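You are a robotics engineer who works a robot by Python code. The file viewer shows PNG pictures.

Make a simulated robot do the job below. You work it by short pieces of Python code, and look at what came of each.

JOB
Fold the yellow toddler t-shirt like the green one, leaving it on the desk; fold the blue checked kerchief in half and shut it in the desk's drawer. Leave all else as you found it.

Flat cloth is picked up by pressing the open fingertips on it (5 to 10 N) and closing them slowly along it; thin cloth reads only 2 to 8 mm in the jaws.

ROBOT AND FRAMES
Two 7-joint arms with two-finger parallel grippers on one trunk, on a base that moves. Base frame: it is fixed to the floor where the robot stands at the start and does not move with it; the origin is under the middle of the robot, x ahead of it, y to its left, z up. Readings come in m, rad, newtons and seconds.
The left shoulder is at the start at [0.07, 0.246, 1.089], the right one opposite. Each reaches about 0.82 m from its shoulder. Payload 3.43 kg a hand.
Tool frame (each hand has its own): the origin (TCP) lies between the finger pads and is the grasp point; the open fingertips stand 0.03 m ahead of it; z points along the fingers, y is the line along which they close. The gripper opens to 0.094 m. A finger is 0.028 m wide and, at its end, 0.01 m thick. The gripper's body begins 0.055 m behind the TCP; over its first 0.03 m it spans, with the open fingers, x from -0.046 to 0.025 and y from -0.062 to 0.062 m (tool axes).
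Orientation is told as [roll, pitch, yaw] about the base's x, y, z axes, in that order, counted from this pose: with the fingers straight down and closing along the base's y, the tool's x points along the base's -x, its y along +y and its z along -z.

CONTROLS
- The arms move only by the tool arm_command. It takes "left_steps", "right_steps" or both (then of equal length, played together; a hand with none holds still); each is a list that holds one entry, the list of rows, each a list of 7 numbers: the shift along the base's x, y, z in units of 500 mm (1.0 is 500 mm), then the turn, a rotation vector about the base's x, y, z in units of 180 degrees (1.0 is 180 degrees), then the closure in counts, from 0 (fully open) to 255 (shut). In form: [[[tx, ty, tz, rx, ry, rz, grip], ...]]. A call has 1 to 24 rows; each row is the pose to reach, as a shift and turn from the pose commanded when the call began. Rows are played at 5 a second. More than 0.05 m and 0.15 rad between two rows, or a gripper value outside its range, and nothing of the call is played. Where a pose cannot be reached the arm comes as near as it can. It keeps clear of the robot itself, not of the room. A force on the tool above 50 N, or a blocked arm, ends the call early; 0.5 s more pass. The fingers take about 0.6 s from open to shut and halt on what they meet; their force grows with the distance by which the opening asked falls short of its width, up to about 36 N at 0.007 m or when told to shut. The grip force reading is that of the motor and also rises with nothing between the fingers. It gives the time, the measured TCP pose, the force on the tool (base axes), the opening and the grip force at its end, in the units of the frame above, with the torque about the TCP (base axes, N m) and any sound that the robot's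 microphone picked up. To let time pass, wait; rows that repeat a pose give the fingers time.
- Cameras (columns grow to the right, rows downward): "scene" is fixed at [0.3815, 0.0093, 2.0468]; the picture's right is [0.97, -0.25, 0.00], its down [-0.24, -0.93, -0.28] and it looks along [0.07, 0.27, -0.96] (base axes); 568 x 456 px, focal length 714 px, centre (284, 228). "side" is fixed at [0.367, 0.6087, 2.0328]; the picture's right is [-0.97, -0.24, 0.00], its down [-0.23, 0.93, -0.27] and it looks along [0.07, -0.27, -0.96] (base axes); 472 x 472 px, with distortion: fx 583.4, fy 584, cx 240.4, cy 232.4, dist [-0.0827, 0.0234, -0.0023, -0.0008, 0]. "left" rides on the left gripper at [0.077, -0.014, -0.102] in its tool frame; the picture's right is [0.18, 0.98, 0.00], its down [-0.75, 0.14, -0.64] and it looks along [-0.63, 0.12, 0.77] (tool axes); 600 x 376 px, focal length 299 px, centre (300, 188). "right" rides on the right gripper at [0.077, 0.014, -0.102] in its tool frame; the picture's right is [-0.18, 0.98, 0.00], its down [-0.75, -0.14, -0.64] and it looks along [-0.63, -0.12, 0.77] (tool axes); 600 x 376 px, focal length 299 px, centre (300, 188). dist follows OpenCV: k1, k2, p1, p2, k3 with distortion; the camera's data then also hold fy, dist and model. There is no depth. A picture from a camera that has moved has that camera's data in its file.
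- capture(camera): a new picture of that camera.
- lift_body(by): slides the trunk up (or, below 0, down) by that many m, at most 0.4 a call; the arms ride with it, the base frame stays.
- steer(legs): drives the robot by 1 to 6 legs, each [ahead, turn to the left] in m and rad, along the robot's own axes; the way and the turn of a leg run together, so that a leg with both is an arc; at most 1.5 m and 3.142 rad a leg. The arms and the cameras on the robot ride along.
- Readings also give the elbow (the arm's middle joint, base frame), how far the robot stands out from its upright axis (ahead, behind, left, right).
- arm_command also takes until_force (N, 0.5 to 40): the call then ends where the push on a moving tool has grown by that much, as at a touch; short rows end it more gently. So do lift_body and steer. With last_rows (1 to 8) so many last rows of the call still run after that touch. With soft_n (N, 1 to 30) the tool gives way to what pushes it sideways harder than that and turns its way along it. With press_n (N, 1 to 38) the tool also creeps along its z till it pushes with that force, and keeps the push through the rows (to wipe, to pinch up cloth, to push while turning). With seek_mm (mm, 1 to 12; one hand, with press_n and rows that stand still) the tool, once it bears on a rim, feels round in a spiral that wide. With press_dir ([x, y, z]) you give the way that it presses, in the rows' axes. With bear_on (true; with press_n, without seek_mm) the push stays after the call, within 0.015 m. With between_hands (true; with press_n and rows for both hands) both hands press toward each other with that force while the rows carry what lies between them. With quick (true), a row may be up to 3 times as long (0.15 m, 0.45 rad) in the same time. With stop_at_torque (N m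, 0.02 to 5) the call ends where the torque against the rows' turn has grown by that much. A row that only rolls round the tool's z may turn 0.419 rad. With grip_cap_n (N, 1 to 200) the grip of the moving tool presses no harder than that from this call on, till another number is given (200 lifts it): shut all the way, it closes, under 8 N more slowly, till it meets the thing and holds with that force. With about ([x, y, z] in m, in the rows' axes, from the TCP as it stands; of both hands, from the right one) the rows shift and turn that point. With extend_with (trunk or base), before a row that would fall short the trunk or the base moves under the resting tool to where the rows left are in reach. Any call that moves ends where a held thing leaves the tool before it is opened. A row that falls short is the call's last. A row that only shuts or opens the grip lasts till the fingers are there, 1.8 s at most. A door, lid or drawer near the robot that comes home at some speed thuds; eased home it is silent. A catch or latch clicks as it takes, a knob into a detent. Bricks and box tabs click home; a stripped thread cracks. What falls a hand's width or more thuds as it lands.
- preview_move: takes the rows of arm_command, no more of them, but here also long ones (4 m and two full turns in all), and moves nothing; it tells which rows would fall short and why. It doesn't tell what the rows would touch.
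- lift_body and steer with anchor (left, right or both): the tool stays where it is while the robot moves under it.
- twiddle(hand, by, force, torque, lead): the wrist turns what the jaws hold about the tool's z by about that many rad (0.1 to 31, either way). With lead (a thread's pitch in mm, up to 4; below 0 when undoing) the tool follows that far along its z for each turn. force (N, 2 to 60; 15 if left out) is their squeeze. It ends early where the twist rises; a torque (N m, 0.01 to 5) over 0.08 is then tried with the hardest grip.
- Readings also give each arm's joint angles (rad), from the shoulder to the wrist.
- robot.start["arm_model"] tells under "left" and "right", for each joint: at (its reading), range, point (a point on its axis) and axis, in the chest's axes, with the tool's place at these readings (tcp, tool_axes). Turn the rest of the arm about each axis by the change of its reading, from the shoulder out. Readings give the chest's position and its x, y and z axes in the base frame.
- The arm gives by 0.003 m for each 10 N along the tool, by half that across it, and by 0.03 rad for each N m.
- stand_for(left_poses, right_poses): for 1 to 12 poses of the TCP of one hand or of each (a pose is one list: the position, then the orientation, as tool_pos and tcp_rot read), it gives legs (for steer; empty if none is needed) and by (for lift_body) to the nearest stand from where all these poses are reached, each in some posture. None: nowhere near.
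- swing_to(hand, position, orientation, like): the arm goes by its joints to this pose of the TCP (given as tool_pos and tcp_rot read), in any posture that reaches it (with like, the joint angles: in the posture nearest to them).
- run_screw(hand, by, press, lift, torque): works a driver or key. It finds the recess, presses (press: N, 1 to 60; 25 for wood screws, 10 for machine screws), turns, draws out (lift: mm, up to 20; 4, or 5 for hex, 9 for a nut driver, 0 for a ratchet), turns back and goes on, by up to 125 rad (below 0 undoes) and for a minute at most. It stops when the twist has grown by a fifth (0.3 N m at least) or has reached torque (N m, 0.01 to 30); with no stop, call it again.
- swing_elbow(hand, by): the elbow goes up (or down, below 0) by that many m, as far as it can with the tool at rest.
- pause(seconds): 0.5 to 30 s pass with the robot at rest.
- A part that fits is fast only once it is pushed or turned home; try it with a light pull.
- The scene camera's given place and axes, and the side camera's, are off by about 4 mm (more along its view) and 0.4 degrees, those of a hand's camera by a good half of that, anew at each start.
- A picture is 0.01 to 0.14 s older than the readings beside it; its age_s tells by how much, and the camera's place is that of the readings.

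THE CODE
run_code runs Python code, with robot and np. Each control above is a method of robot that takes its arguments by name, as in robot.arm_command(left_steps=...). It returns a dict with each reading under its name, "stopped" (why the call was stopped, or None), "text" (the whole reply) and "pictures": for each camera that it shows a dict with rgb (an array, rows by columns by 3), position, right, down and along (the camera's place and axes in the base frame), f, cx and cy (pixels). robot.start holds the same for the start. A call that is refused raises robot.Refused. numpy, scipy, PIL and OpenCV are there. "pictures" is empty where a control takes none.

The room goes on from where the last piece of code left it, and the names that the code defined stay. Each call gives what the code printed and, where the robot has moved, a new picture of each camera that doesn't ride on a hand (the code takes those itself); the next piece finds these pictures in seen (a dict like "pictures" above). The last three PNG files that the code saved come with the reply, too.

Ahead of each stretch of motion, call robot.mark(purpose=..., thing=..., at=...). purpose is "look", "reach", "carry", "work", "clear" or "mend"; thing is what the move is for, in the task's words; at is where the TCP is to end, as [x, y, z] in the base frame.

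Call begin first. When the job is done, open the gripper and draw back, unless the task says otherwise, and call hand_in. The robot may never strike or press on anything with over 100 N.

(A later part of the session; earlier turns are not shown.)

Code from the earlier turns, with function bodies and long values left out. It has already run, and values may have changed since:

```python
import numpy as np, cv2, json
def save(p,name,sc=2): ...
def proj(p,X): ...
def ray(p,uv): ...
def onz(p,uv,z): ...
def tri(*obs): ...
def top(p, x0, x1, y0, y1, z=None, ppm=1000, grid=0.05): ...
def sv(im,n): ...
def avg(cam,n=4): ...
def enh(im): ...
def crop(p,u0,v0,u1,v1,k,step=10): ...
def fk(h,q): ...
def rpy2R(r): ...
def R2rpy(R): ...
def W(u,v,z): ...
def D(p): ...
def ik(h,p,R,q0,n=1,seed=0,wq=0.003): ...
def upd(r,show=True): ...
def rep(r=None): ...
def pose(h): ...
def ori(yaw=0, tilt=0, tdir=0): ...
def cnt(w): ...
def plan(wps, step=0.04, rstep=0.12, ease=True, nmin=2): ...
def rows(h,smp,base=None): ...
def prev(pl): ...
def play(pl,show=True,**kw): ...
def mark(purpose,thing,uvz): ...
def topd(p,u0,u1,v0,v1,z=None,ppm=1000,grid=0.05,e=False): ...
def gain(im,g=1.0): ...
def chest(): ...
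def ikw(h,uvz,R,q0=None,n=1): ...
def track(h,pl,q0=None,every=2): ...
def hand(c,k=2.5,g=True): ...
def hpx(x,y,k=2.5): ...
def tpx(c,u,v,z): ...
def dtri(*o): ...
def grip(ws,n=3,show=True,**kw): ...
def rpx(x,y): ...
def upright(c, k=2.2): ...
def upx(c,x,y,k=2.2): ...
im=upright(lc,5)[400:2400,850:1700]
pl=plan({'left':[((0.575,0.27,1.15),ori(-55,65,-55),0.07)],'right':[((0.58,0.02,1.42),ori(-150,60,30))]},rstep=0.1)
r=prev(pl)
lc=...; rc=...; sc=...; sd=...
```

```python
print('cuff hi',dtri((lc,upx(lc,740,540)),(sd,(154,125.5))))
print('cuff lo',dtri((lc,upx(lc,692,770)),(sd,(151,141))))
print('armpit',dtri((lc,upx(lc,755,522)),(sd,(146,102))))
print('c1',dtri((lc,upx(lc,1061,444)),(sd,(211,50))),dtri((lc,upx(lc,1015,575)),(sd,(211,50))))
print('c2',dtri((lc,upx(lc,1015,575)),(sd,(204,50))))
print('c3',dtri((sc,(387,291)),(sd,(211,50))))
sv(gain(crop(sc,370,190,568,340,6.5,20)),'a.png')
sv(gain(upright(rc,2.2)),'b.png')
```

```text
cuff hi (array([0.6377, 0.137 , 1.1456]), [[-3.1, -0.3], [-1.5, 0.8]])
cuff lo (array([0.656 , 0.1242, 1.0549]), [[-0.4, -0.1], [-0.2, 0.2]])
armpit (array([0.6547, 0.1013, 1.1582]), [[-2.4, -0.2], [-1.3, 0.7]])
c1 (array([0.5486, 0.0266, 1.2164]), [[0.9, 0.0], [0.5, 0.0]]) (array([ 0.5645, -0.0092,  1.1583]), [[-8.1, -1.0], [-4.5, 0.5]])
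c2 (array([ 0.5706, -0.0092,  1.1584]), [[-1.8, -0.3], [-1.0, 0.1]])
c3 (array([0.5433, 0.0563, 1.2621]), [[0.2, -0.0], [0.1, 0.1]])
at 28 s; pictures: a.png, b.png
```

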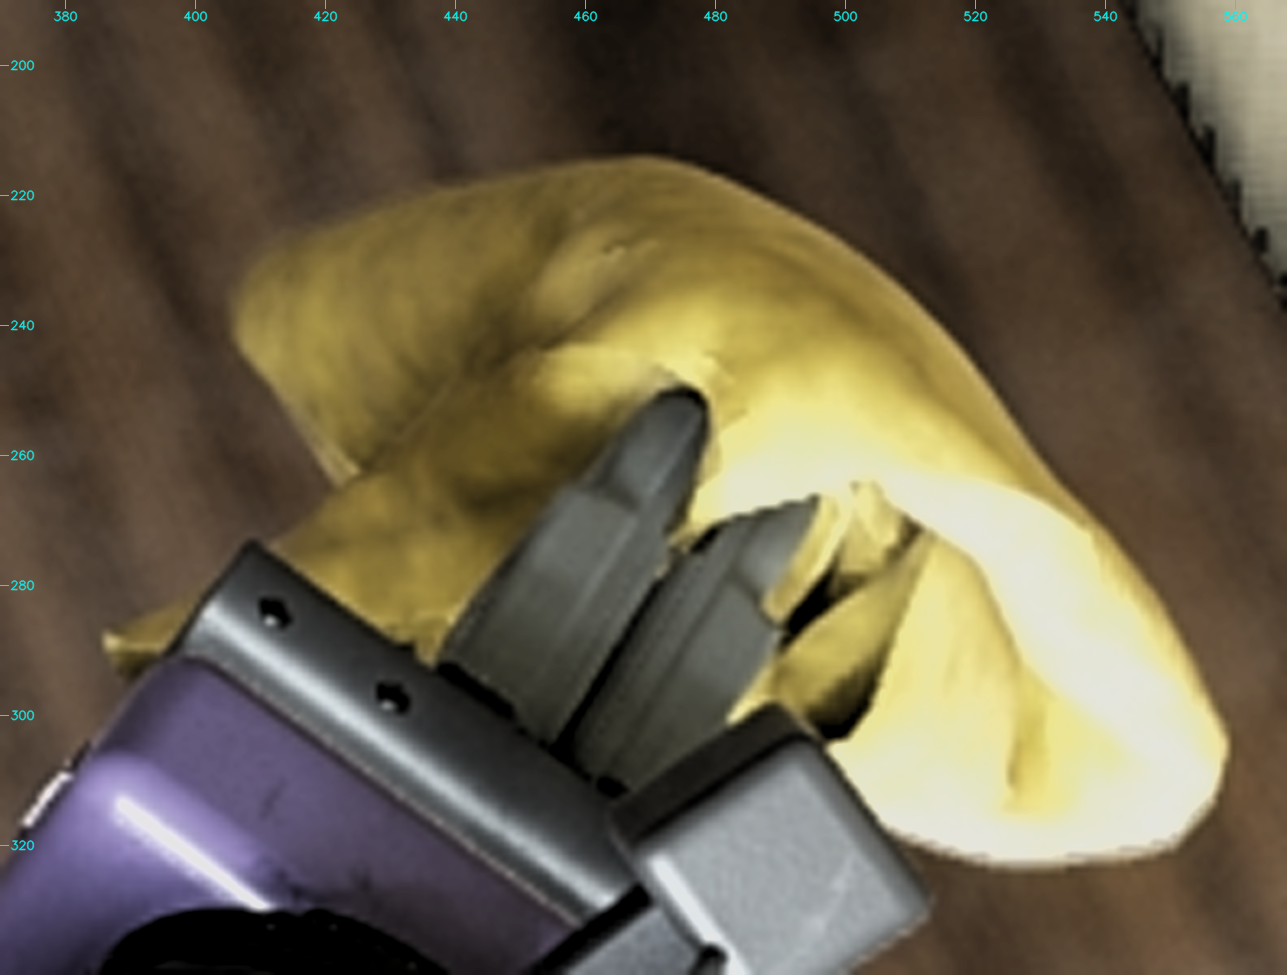

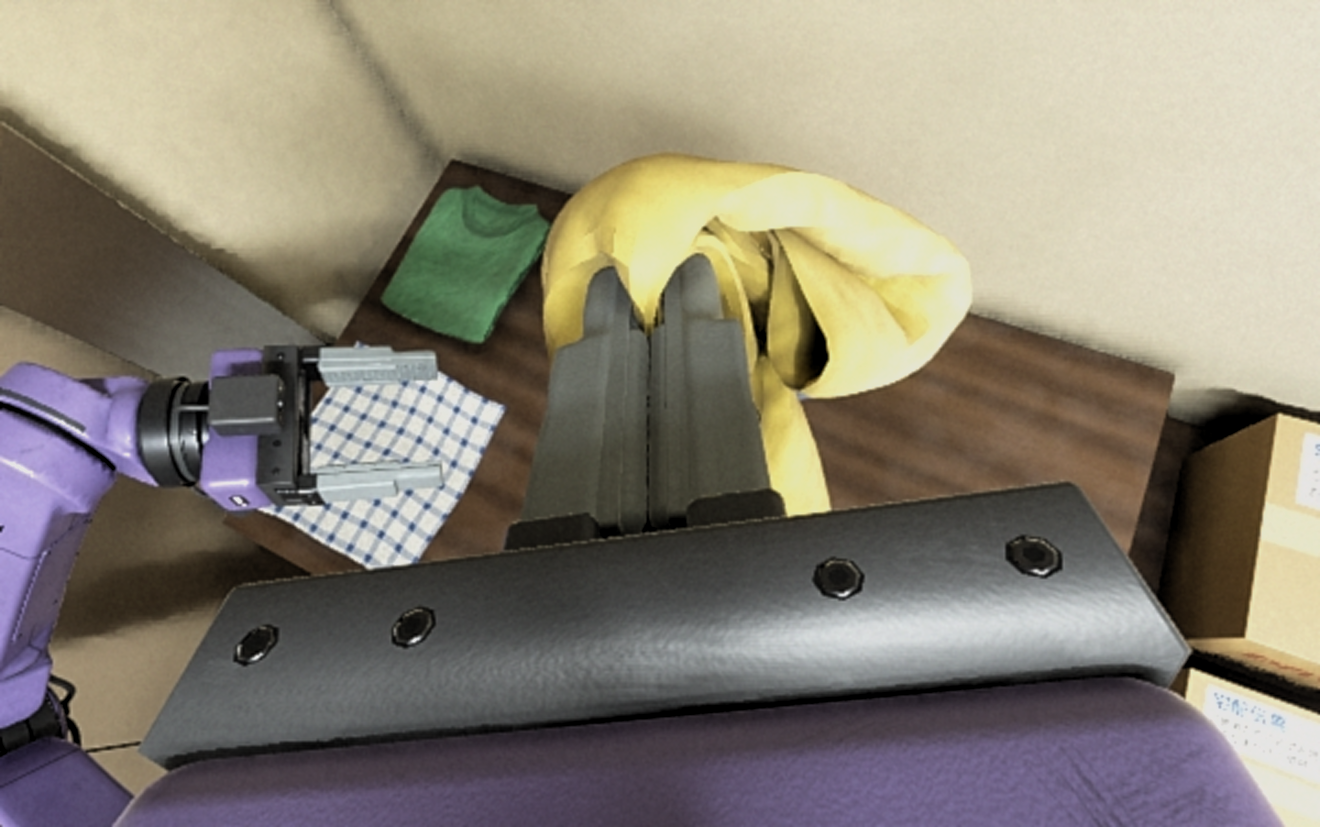

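```python
mark('reach','yellow toddler t-shirt',(0.649,0.121,1.098))
R=ori(-68,70,-68)
play(plan({'left':[((0.623,0.188,1.124),R,0.06),((0.649,0.121,1.098),R,0.06)]},step=0.03),show=False)
c1=robot.capture(camera='left')['pictures']['left']
sv(upright(c1,1.8),'a.png'); rep()
```

```text
t 30.5 stopped: None
  left uvz [0.6497 0.1207 1.0985] rpy [  0.  -69.8 -67.8] F [-0.2, -2.2, -4.9] w 0.06 0.1 q [2.379, 1.197, 0.902, 2.065, -0.251, -0.599, -0.812] elb [0.32 0.5  1.17]
  right uvz [0.5806 0.02   1.4207] rpy [  -0.2   60.  -149.8] F [-2.5, -0.6, -2.3] w 0.005 36.2 q [2.752, 0.368, 1.459, 1.398, 1.614, 1.4, 0.286] elb [ 0.33 -0.33  1.35]
   left joints allow a turn about the tool's z of: [2.443, -4.887] | robot x, y, heading: [0.1509, 0.0101, 0.135] | chest position: [0.1507, 0.0098, 1.0889]
at 31 s; pictures: scene, side, a.png
```

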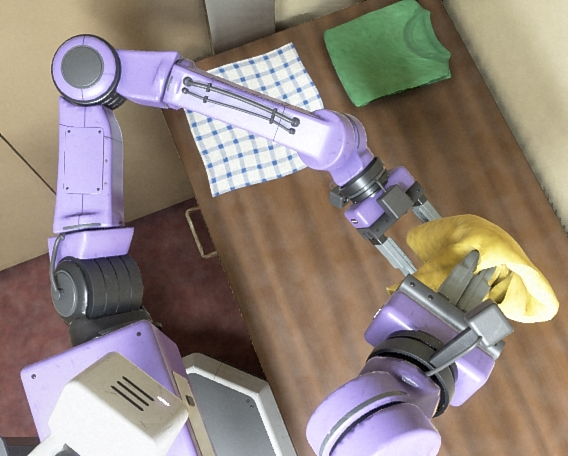

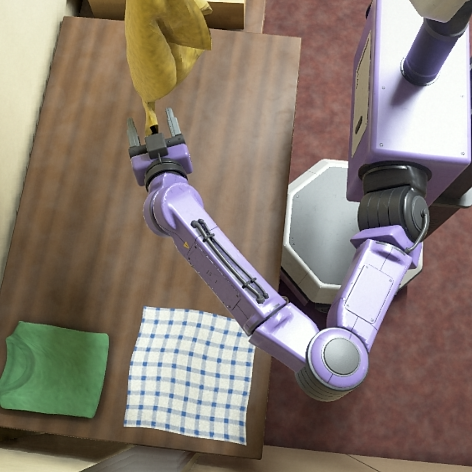

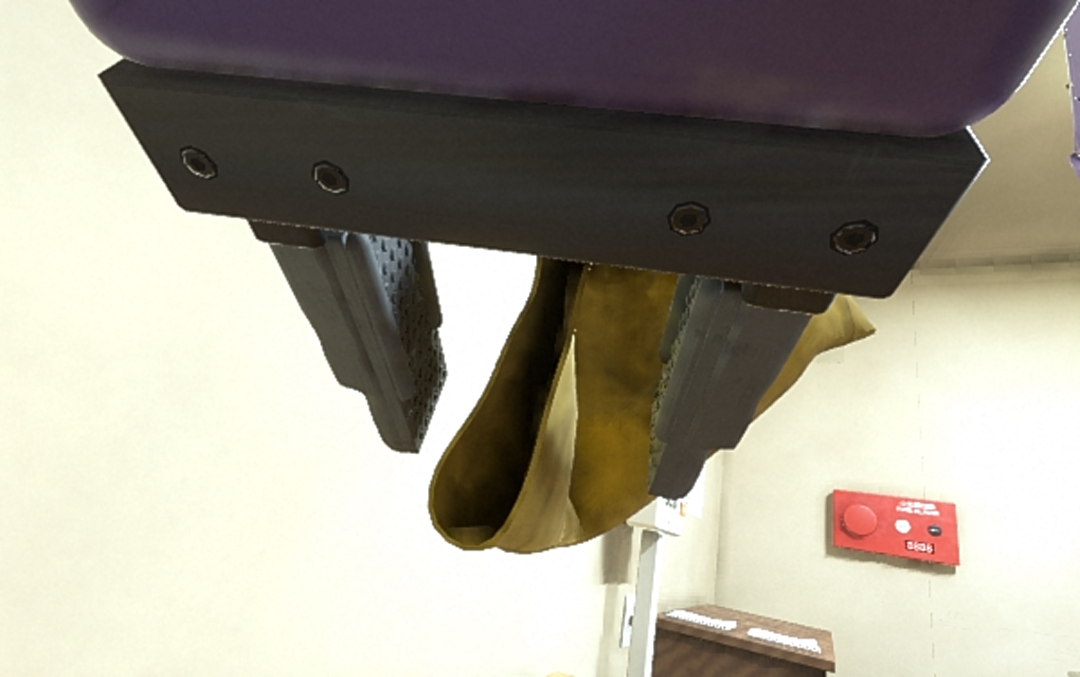

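```python
grip({'left':0},3)
pl=plan({'left':[((0.64,0.2,1.16),ori(-75,65,-75)),((0.63,0.25,1.25),ori(-85,60,-85))],'right':[((0.60,-0.05,1.36),ori(-125,55,55)),((0.62,-0.125,1.25),ori(-100,50,80))]},rstep=0.1)
print(track('left',pl['left']),track('right',pl['right'])); r=prev(pl)
if 'every row' in r['text']:
    mark('work','yellow toddler t-shirt',(0.63,0.25,1.25))
    play(pl)
    sc=avg('scene',3);sd=avg('side',3);lc=avg('left',2);rc=avg('right',2)
    sv(np.vstack([upright(lc,1.8),upright(rc,1.8)]),'a.png')
```

```text
t 32.5 stopped: None
  left uvz [0.6495 0.1208 1.0984] rpy [  0.  -69.8 -67.8] F [-0.5, -2.1, -4.7] w 0.007 25.3 q [2.379, 1.199, 0.902, 2.065, -0.251, -0.599, -0.812] elb [0.32 0.5  1.17]
  right uvz [0.5807 0.02   1.4207] rpy [  -0.2   60.  -149.8] F [-2.5, -0.6, -2.3] w 0.005 35.8 q [2.752, 0.368, 1.459, 1.398, 1.614, 1.4, 0.286] elb [ 0.33 -0.33  1.35]
   left joints allow a turn about the tool's z of: [2.443, -4.887] | robot x, y, heading: [0.1509, 0.0101, 0.135] | chest position: [0.1507, 0.0098, 1.0889]
(0.0, array([ 2.56,  1.1 ,  1.01,  1.47,  0.27, -1.74, -0.5 ]), array([0.32, 0.48, 1.21])) (0.0, array([ 2.21,  0.92,  1.58,  1.64,  2.02,  1.52, -0.96]), array([ 0.38, -0.47,  1.21]))
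11 rows; preview: every row is in reach
t 35.8 stopped: None
  left uvz [0.63   0.2502 1.2497] rpy [ -0.2 -59.9 -85. ] F [-0.2, -3.5, -4.0] w 0.007 24.8 q [2.573, 1.098, 0.997, 1.468, 0.279, -1.738, -0.501] elb [0.32 0.48 1.21]
  right uvz [ 0.6196 -0.1251  1.25  ] rpy [   0.2   50.  -100. ] F [-0.6, 1.5, -1.0] w 0.005 35.9 q [2.208, 0.922, 1.587, 1.649, 2.019, 1.518, -0.953] elb [ 0.38 -0.47  1.21]
   left joints allow a turn about the tool's z of: [2.793, -3.84] | right joints allow a turn about the tool's z of: [4.363, -2.094] | robot x, y, heading: [0.1509, 0.0101, 0.135] | chest position: [0.1505, 0.0101, 1.0889]
at 36 s; pictures: scene, side, a.png
```

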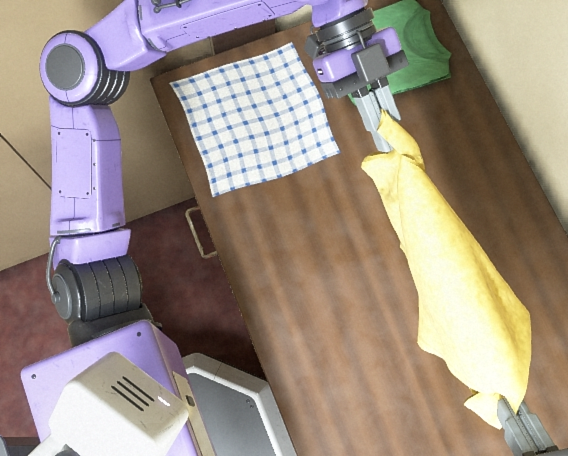

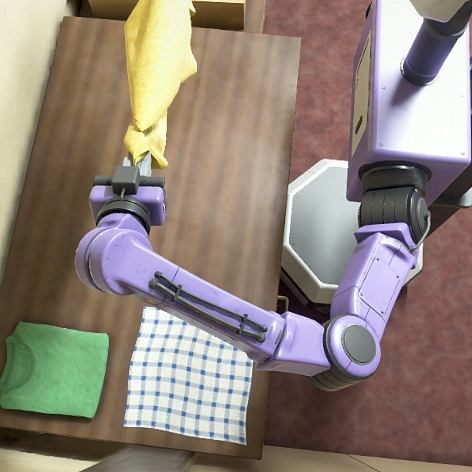

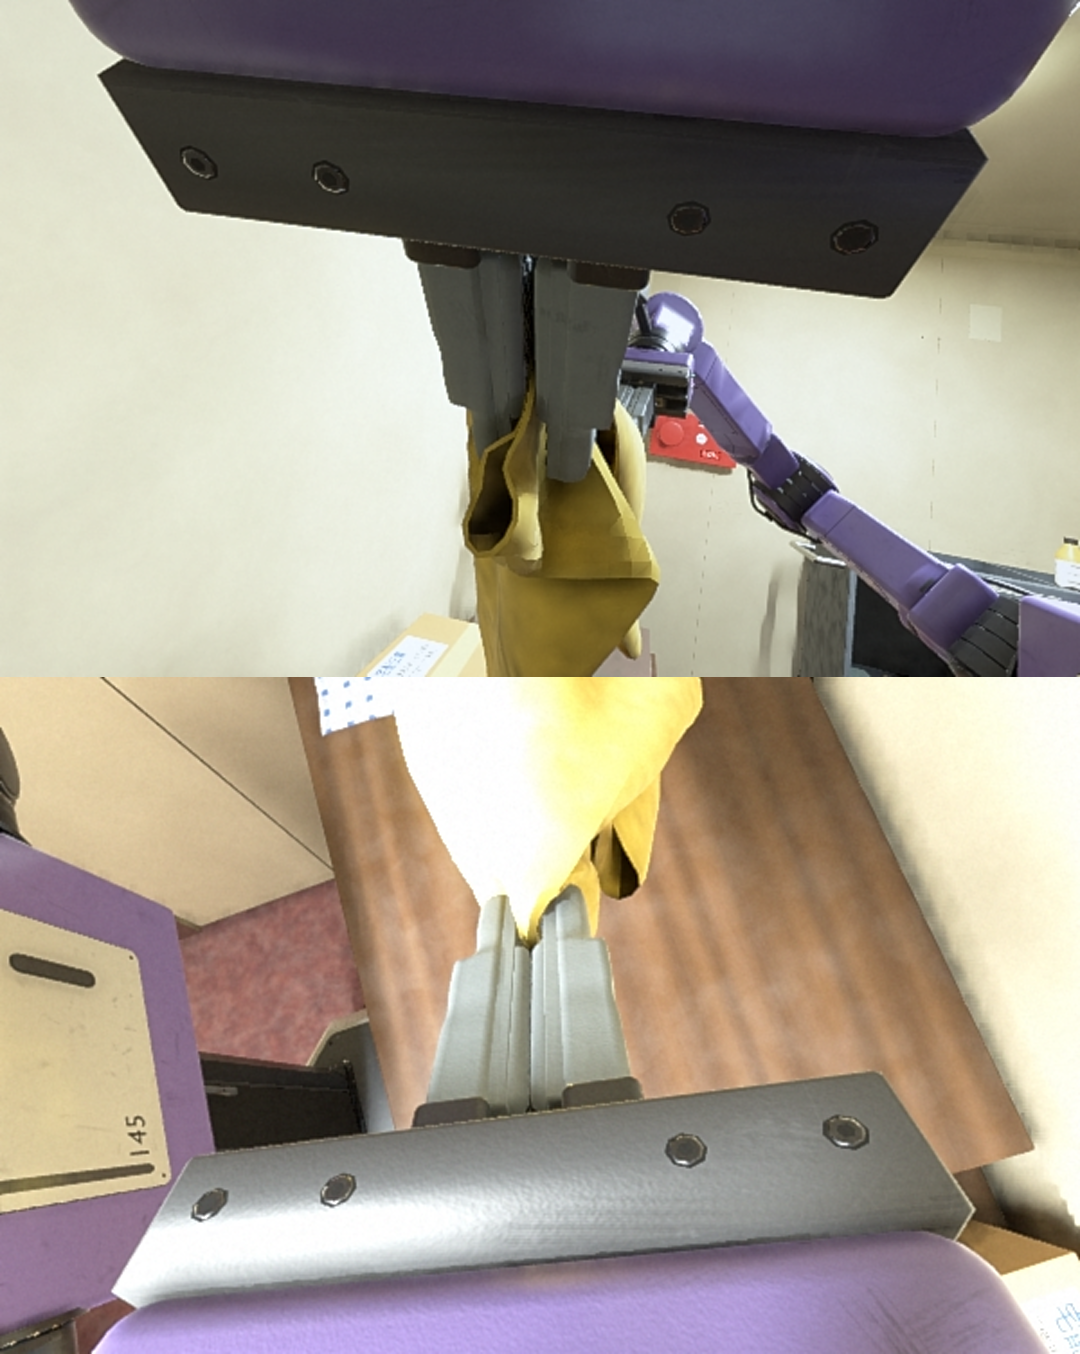

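```python
mark('work','yellow toddler t-shirt',(0.63,0.33,1.25))
pl=plan({'left':[((0.63,0.33,1.25),None)],'right':[((0.62,-0.225,1.25),None)]},step=0.012,ease=False)
play(pl,until_force=5)
sc=avg('scene',3);sd=avg('side',3);lc=avg('left',2);rc=avg('right',2)
sv(np.vstack([upright(lc,1.8),upright(rc,1.8)]),'a.png')
sv(np.hstack([gain(crop(sc,320,60,568,456,3,20)),gain(crop(sd,60,0,260,396,3,20))]),'b.png')
```

```text
t 39.0 stopped: stopped in row 5 (left hand): the force on the tool changed by as much as was asked; the commanded pose now lies on the row's line, as far along as the tool got
  left uvz [0.6308 0.2795 1.2493] rpy [ -0.2 -59.7 -85.1] F [0.0, -6.9, -3.8] w 0.007 25.0 q [2.574, 1.117, 0.984, 1.405, 0.319, -1.841, -0.487] elb [0.31 0.49 1.21]
  right uvz [ 0.6203 -0.1619  1.2491] rpy [  0.2  50.  -99.7] F [-1.1, 4.7, -1.4] w 0.005 36.0 q [2.213, 0.993, 1.576, 1.635, 2.007, 1.6, -1.045] elb [ 0.37 -0.48  1.2 ]
   left joints allow a turn about the tool's z of: [2.793, -3.84] | right joints allow a turn about the tool's z of: [4.189, -1.92] | robot x, y, heading: [0.1509, 0.0101, 0.135] | chest position: [0.1508, 0.0099, 1.0889] | stopped in row 5 (left hand): the force on the tool changed by as much as was asked; the commanded pose now lies on the row's line, as far along as the tool got
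at 40 s; pictures: scene, side, a.png, b.png
```

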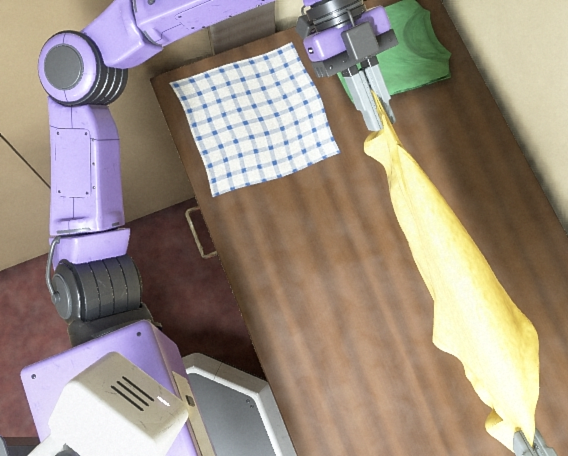

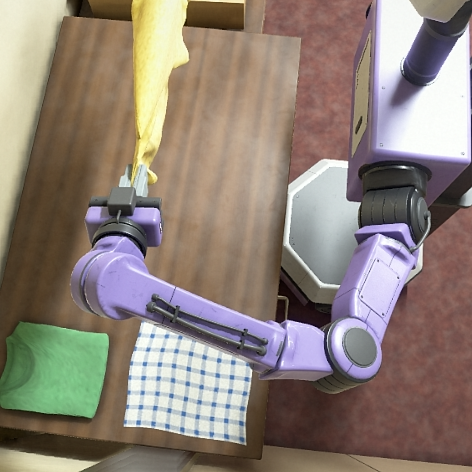

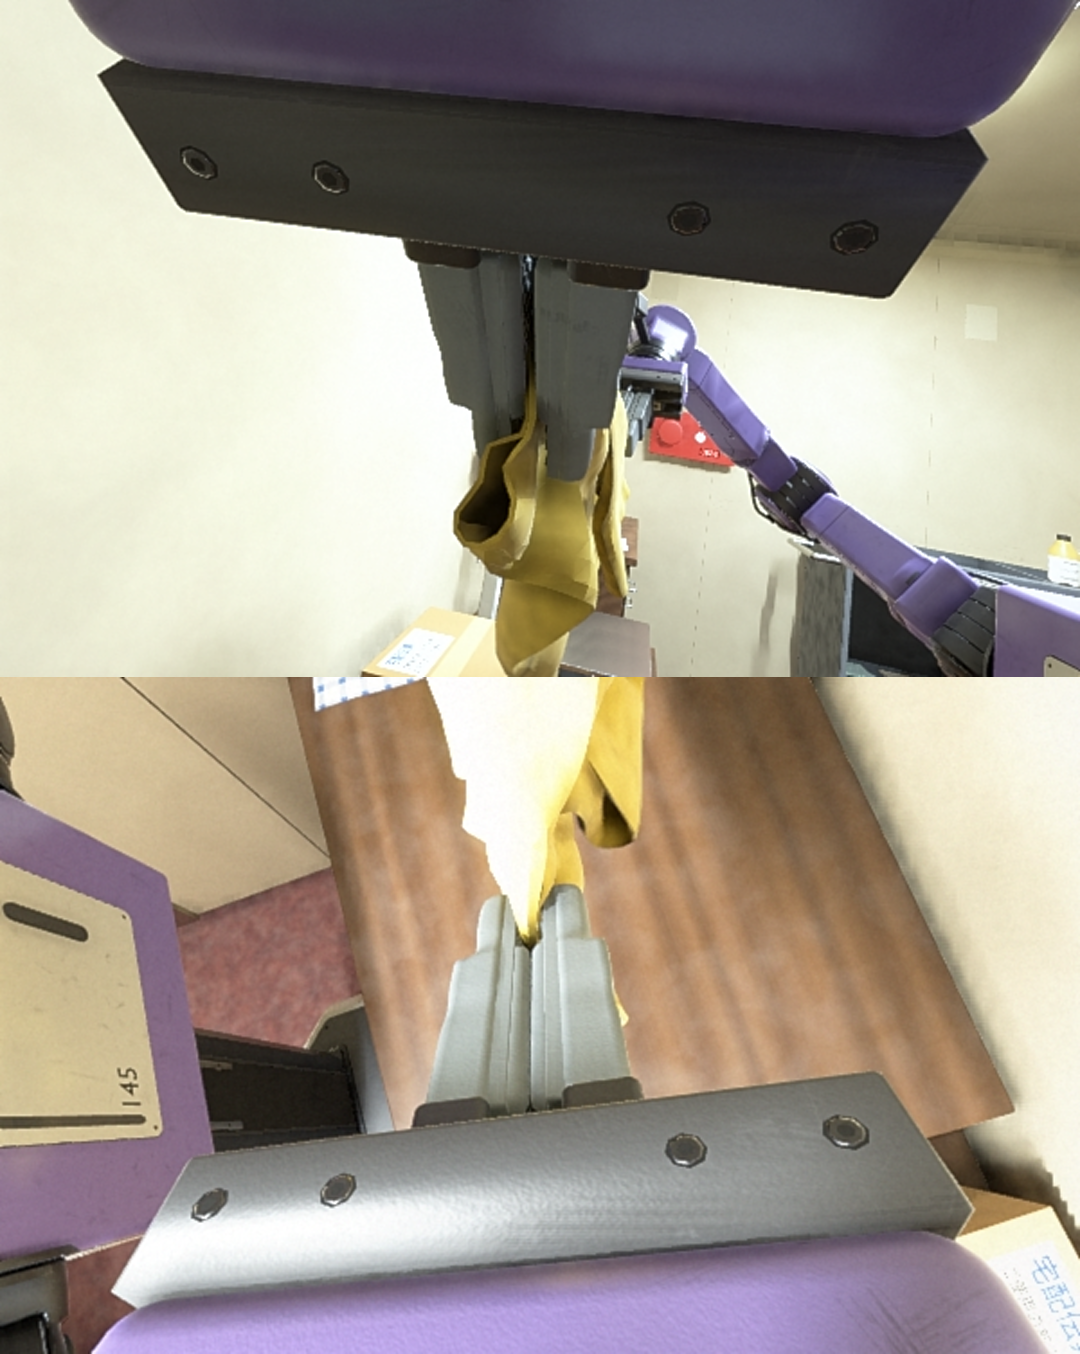

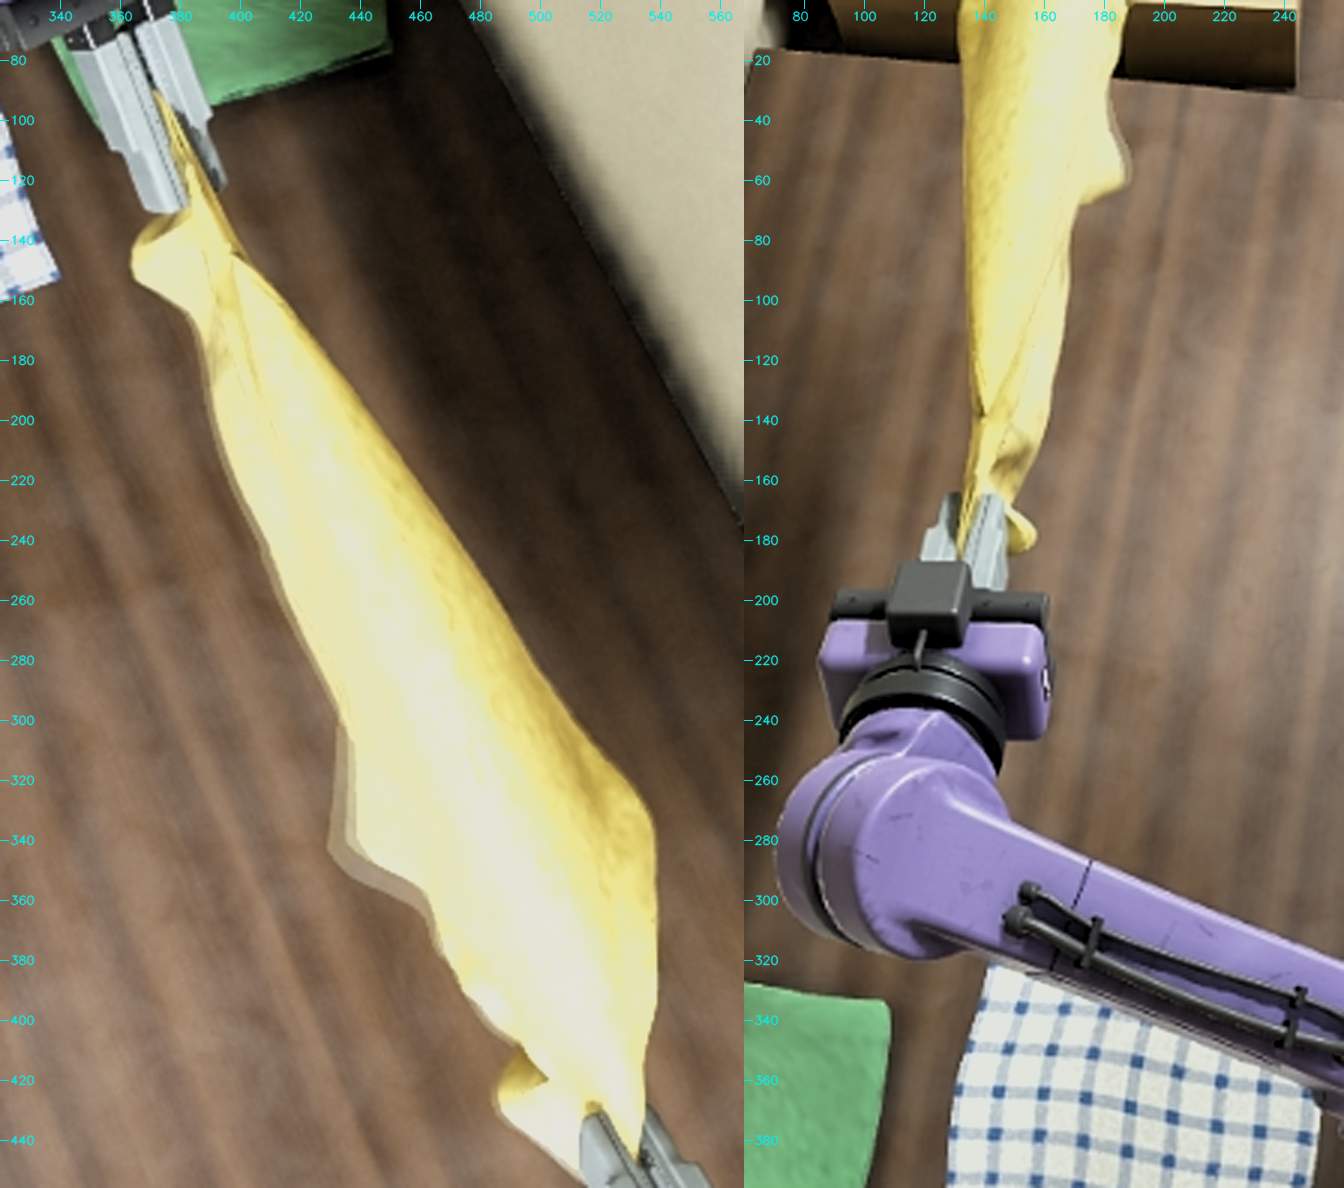

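```python
pl=plan({'left':[((0.52,0.265,1.13),ori(-85,50,-85)),((0.53,0.262,1.0),ori(-85,45,-85)),((0.64,0.26,0.91),ori(-85,40,-85)),((0.76,0.258,0.865),ori(-80,40,-75))],
 'right':[((0.52,-0.155,1.13),ori(-100,45,80)),((0.53,-0.152,1.0),ori(-100,42,80)),((0.64,-0.15,0.91),ori(-100,40,80)),((0.76,-0.15,0.865),ori(-105,40,70))]},step=0.035)
print(track('left',pl['left']),track('right',pl['right'])); r=prev(pl)
if 'every row' in r['text']:
    mark('carry','yellow toddler t-shirt',(0.76,0.258,0.865))
    play(pl)
    sc=avg('scene',3);sd=avg('side',3);lc=avg('left',2);rc=avg('right',2)
    sv(np.vstack([upright(lc,1.8),upright(rc,1.8)]),'a.png')
    sv(np.vstack([gain(topd(c,0.45,0.9,-0.3,0.38,z=0.81,ppm=1700)) for c in (sc,sd)]),'b.png')
```

```text
(0.0001, array([ 1.84,  0.88,  0.91,  1.31, -0.23, -1.08, -1.18]), array([0.42, 0.44, 1.13])) (0.0, array([ 1.6 ,  0.79,  1.31,  1.47,  1.88,  0.91, -1.14]), array([ 0.44, -0.44,  1.09]))
19 rows; preview: every row is in reach
t 47.8 stopped: None
  left uvz [0.7592 0.2589 0.866 ] rpy [  4.3 -40.2 -81.5] F [0.1, -2.8, -2.9] w 0.007 25.5 q [1.881, 0.866, 0.843, 1.309, -0.169, -1.061, -1.225] elb [0.42 0.44 1.13]
  right uvz [ 0.7597 -0.1508  0.8662] rpy [   4.3   39.6 -103.5] F [-0.7, 1.7, -1.2] w 0.005 36.4 q [1.613, 0.794, 1.295, 1.473, 1.887, 0.906, -1.141] elb [ 0.44 -0.44  1.09]
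   left joints allow a turn about the tool's z of: [2.094, -4.887] | right joints allow a turn about the tool's z of: [4.538, -1.745] | robot x, y, heading: [0.1509, 0.0101, 0.135] | chest position: [0.1505, 0.0098, 1.0893]
Traceback (most recent call last):
  File "code29", line 9, in <module>
    sv(np.vstack([upright(lc,1.8),upright(rc,1.8)]),'a.png')
       ~~~~~~~~~^^^^^^^^^^^^^^^^^^^^^^^^^^^^^^^^^^^
ValueError: all the input array dimensions except for the concatenation axis must match exactly, but along dimension 1, the array at index 0 has size 1080 and the array at index 1 has size 677
at 49 s; pictures: scene, side
```

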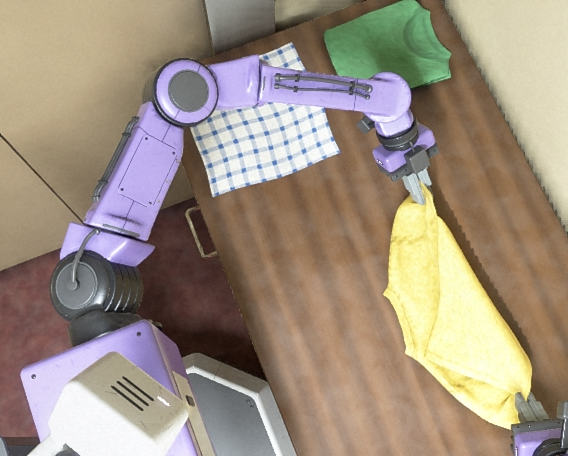

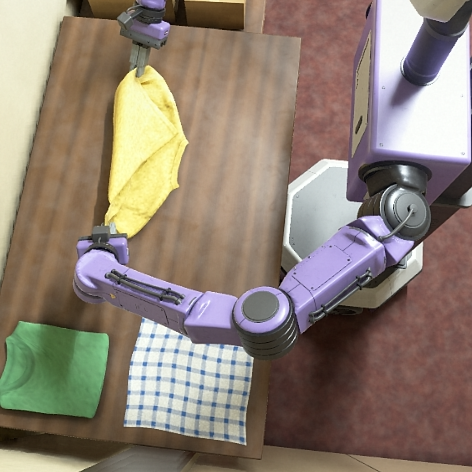

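```python
def stack(ims,ax=0):
    m=max(i.shape[1-ax] for i in ims)
    return np.concatenate([np.pad(i,((0,m-i.shape[0]) if ax else (0,0),(0,0) if ax else (0,m-i.shape[1]),(0,0))) for i in ims],ax)
sc=avg('scene',5);sd=avg('side',5)
sv(stack([hand(lc,2),hand(rc,2)]),'a.png')
sv(stack([gain(topd(c,0.58,0.86,-0.22,0.3,z=0.82,ppm=2600)) for c in (sc,sd)]),'b.png')
```

```text
at 53 s; pictures: a.png, b.png
```

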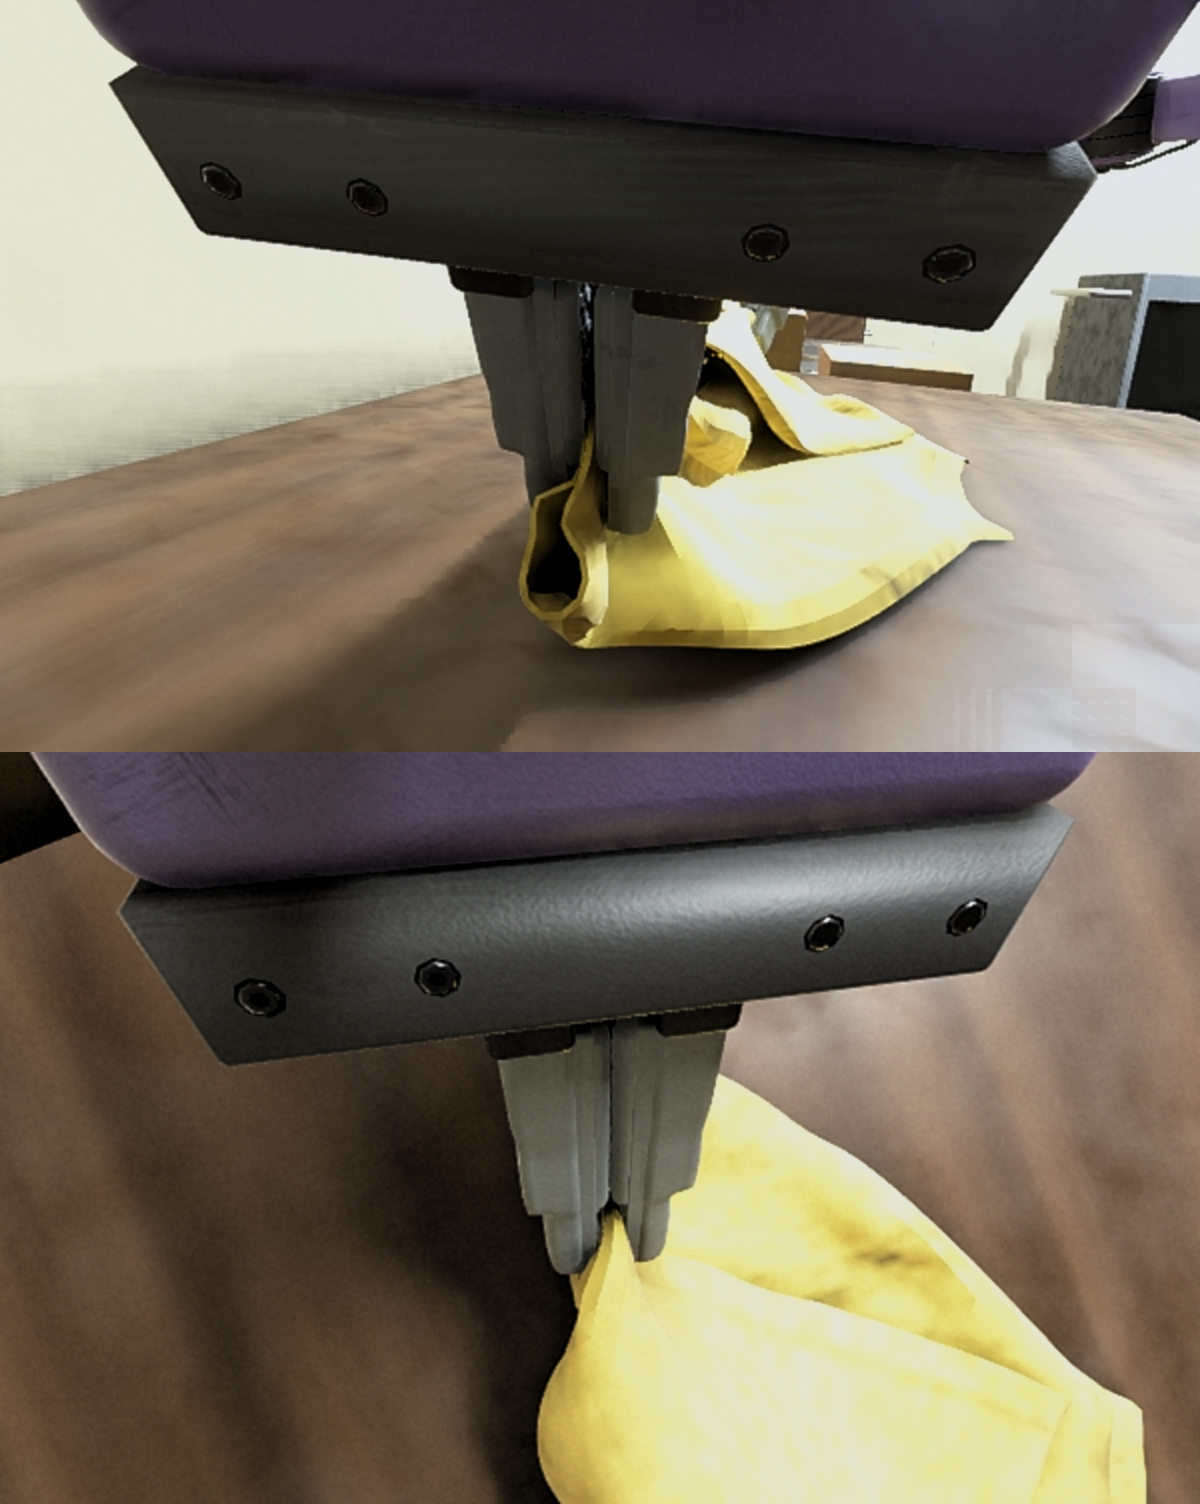

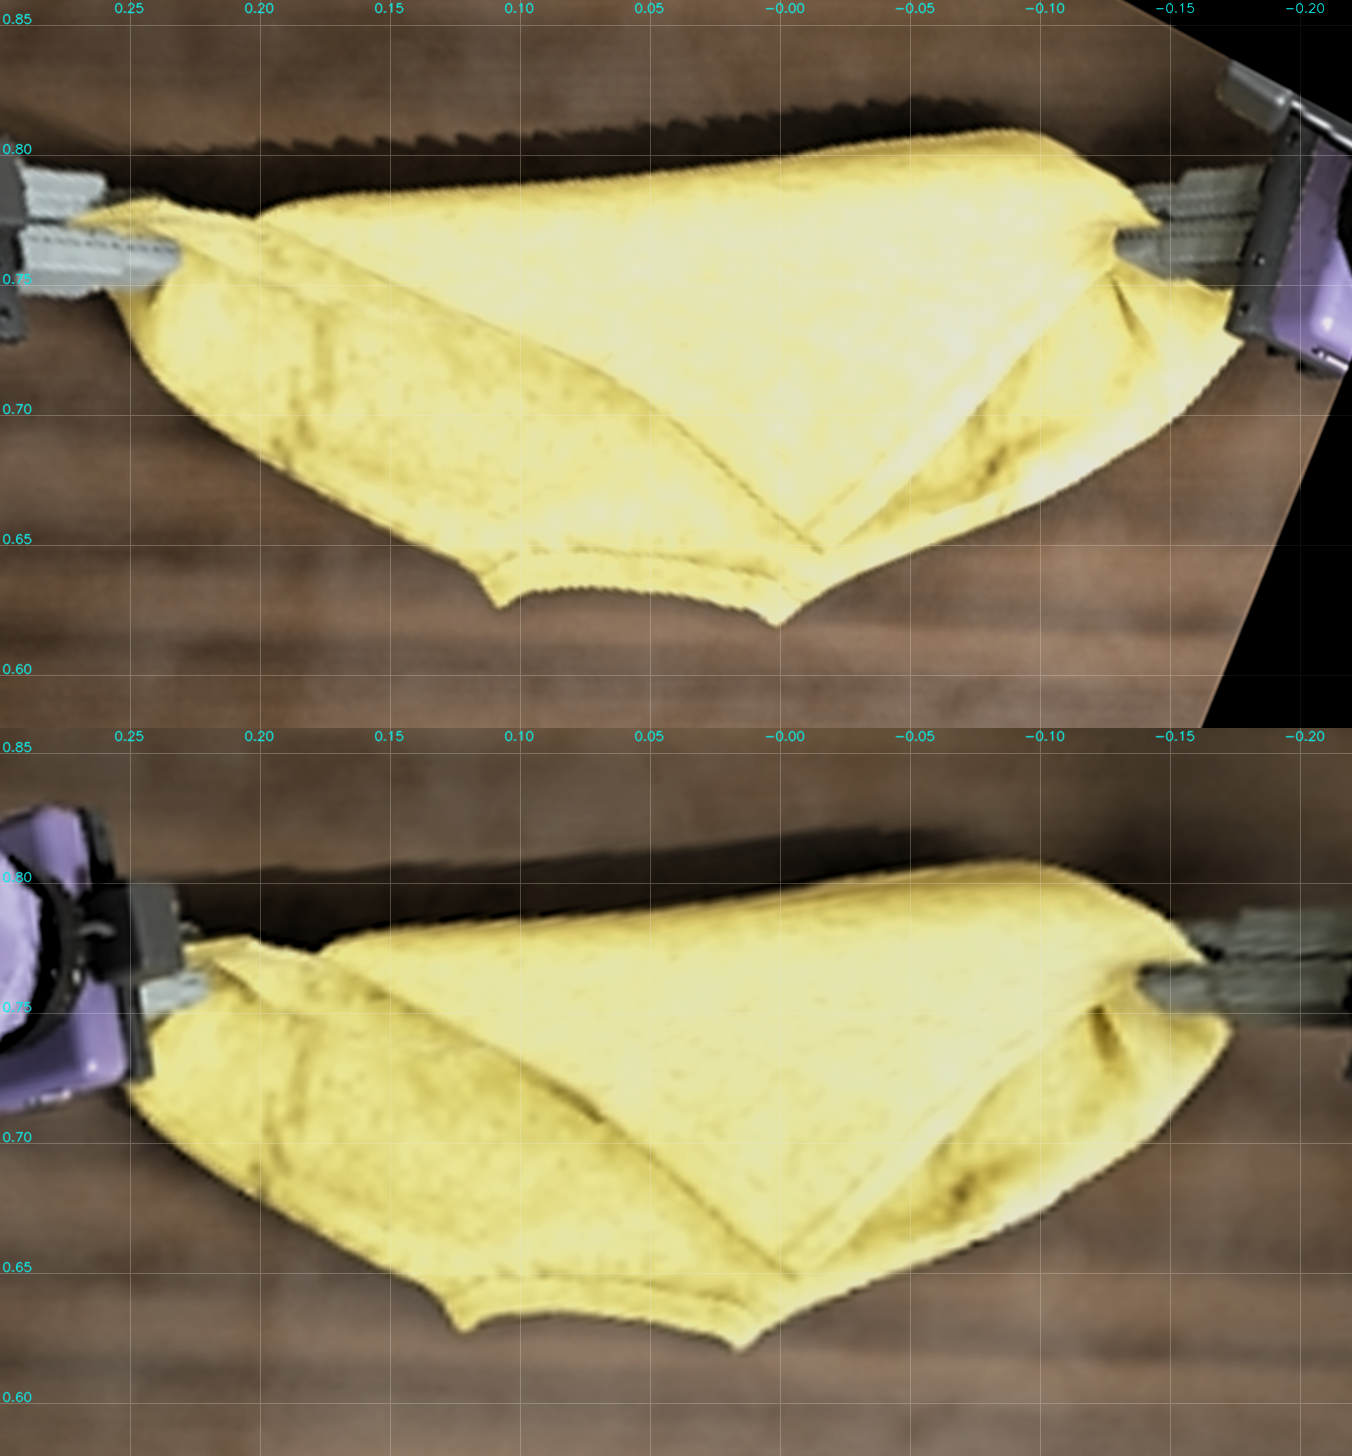

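```python
mark('clear','yellow toddler t-shirt',(0.72,0.29,0.94))
grip({'left':0.04,'right':0.04},3,show=False)
pl=plan({'left':[((0.752,0.29,0.905),ori(-82,35,-76)),((0.69,0.27,0.95),ori(-90,10,-80))],
 'right':[((0.75,-0.18,0.905),ori(-102,35,72)),((0.68,-0.17,0.95),ori(-90,10,80))]},step=0.035)
play(pl)
sc=avg('scene',3);sd=avg('side',3);lc=avg('left',2);rc=avg('right',2)
sv(stack([hand(lc,2),hand(rc,2)]),'a.png')
sv(stack([gain(topd(c,0.58,0.86,-0.22,0.3,z=0.80,ppm=2600)) for c in (sc,sd)]),'b.png')
```

```text
t 56.0 stopped: None
  left uvz [0.6893 0.2707 0.9505] rpy [  1.8  -9.7 -90.1] F [0.2, -0.7, -0.4] w 0.04 0.0 q [2.386, 0.791, 0.595, 1.642, -0.497, -1.354, -0.756] elb [0.39 0.43 1.23]
  right uvz [ 0.68 -0.17  0.95] rpy [  2.    9.9 -89.8] F [0.2, 0.1, 0.2] w 0.0404 0.1 q [2.054, 0.74, 1.094, 1.698, 1.571, 1.482, -1.18] elb [ 0.43 -0.43  1.18]
   left joints allow a turn about the tool's z of: [2.618, -4.712] | right joints allow a turn about the tool's z of: [4.189, -1.745] | robot x, y, heading: [0.1509, 0.0101, 0.135] | chest position: [0.1509, 0.0101, 1.0888]
at 56 s; pictures: scene, side, a.png, b.png
```

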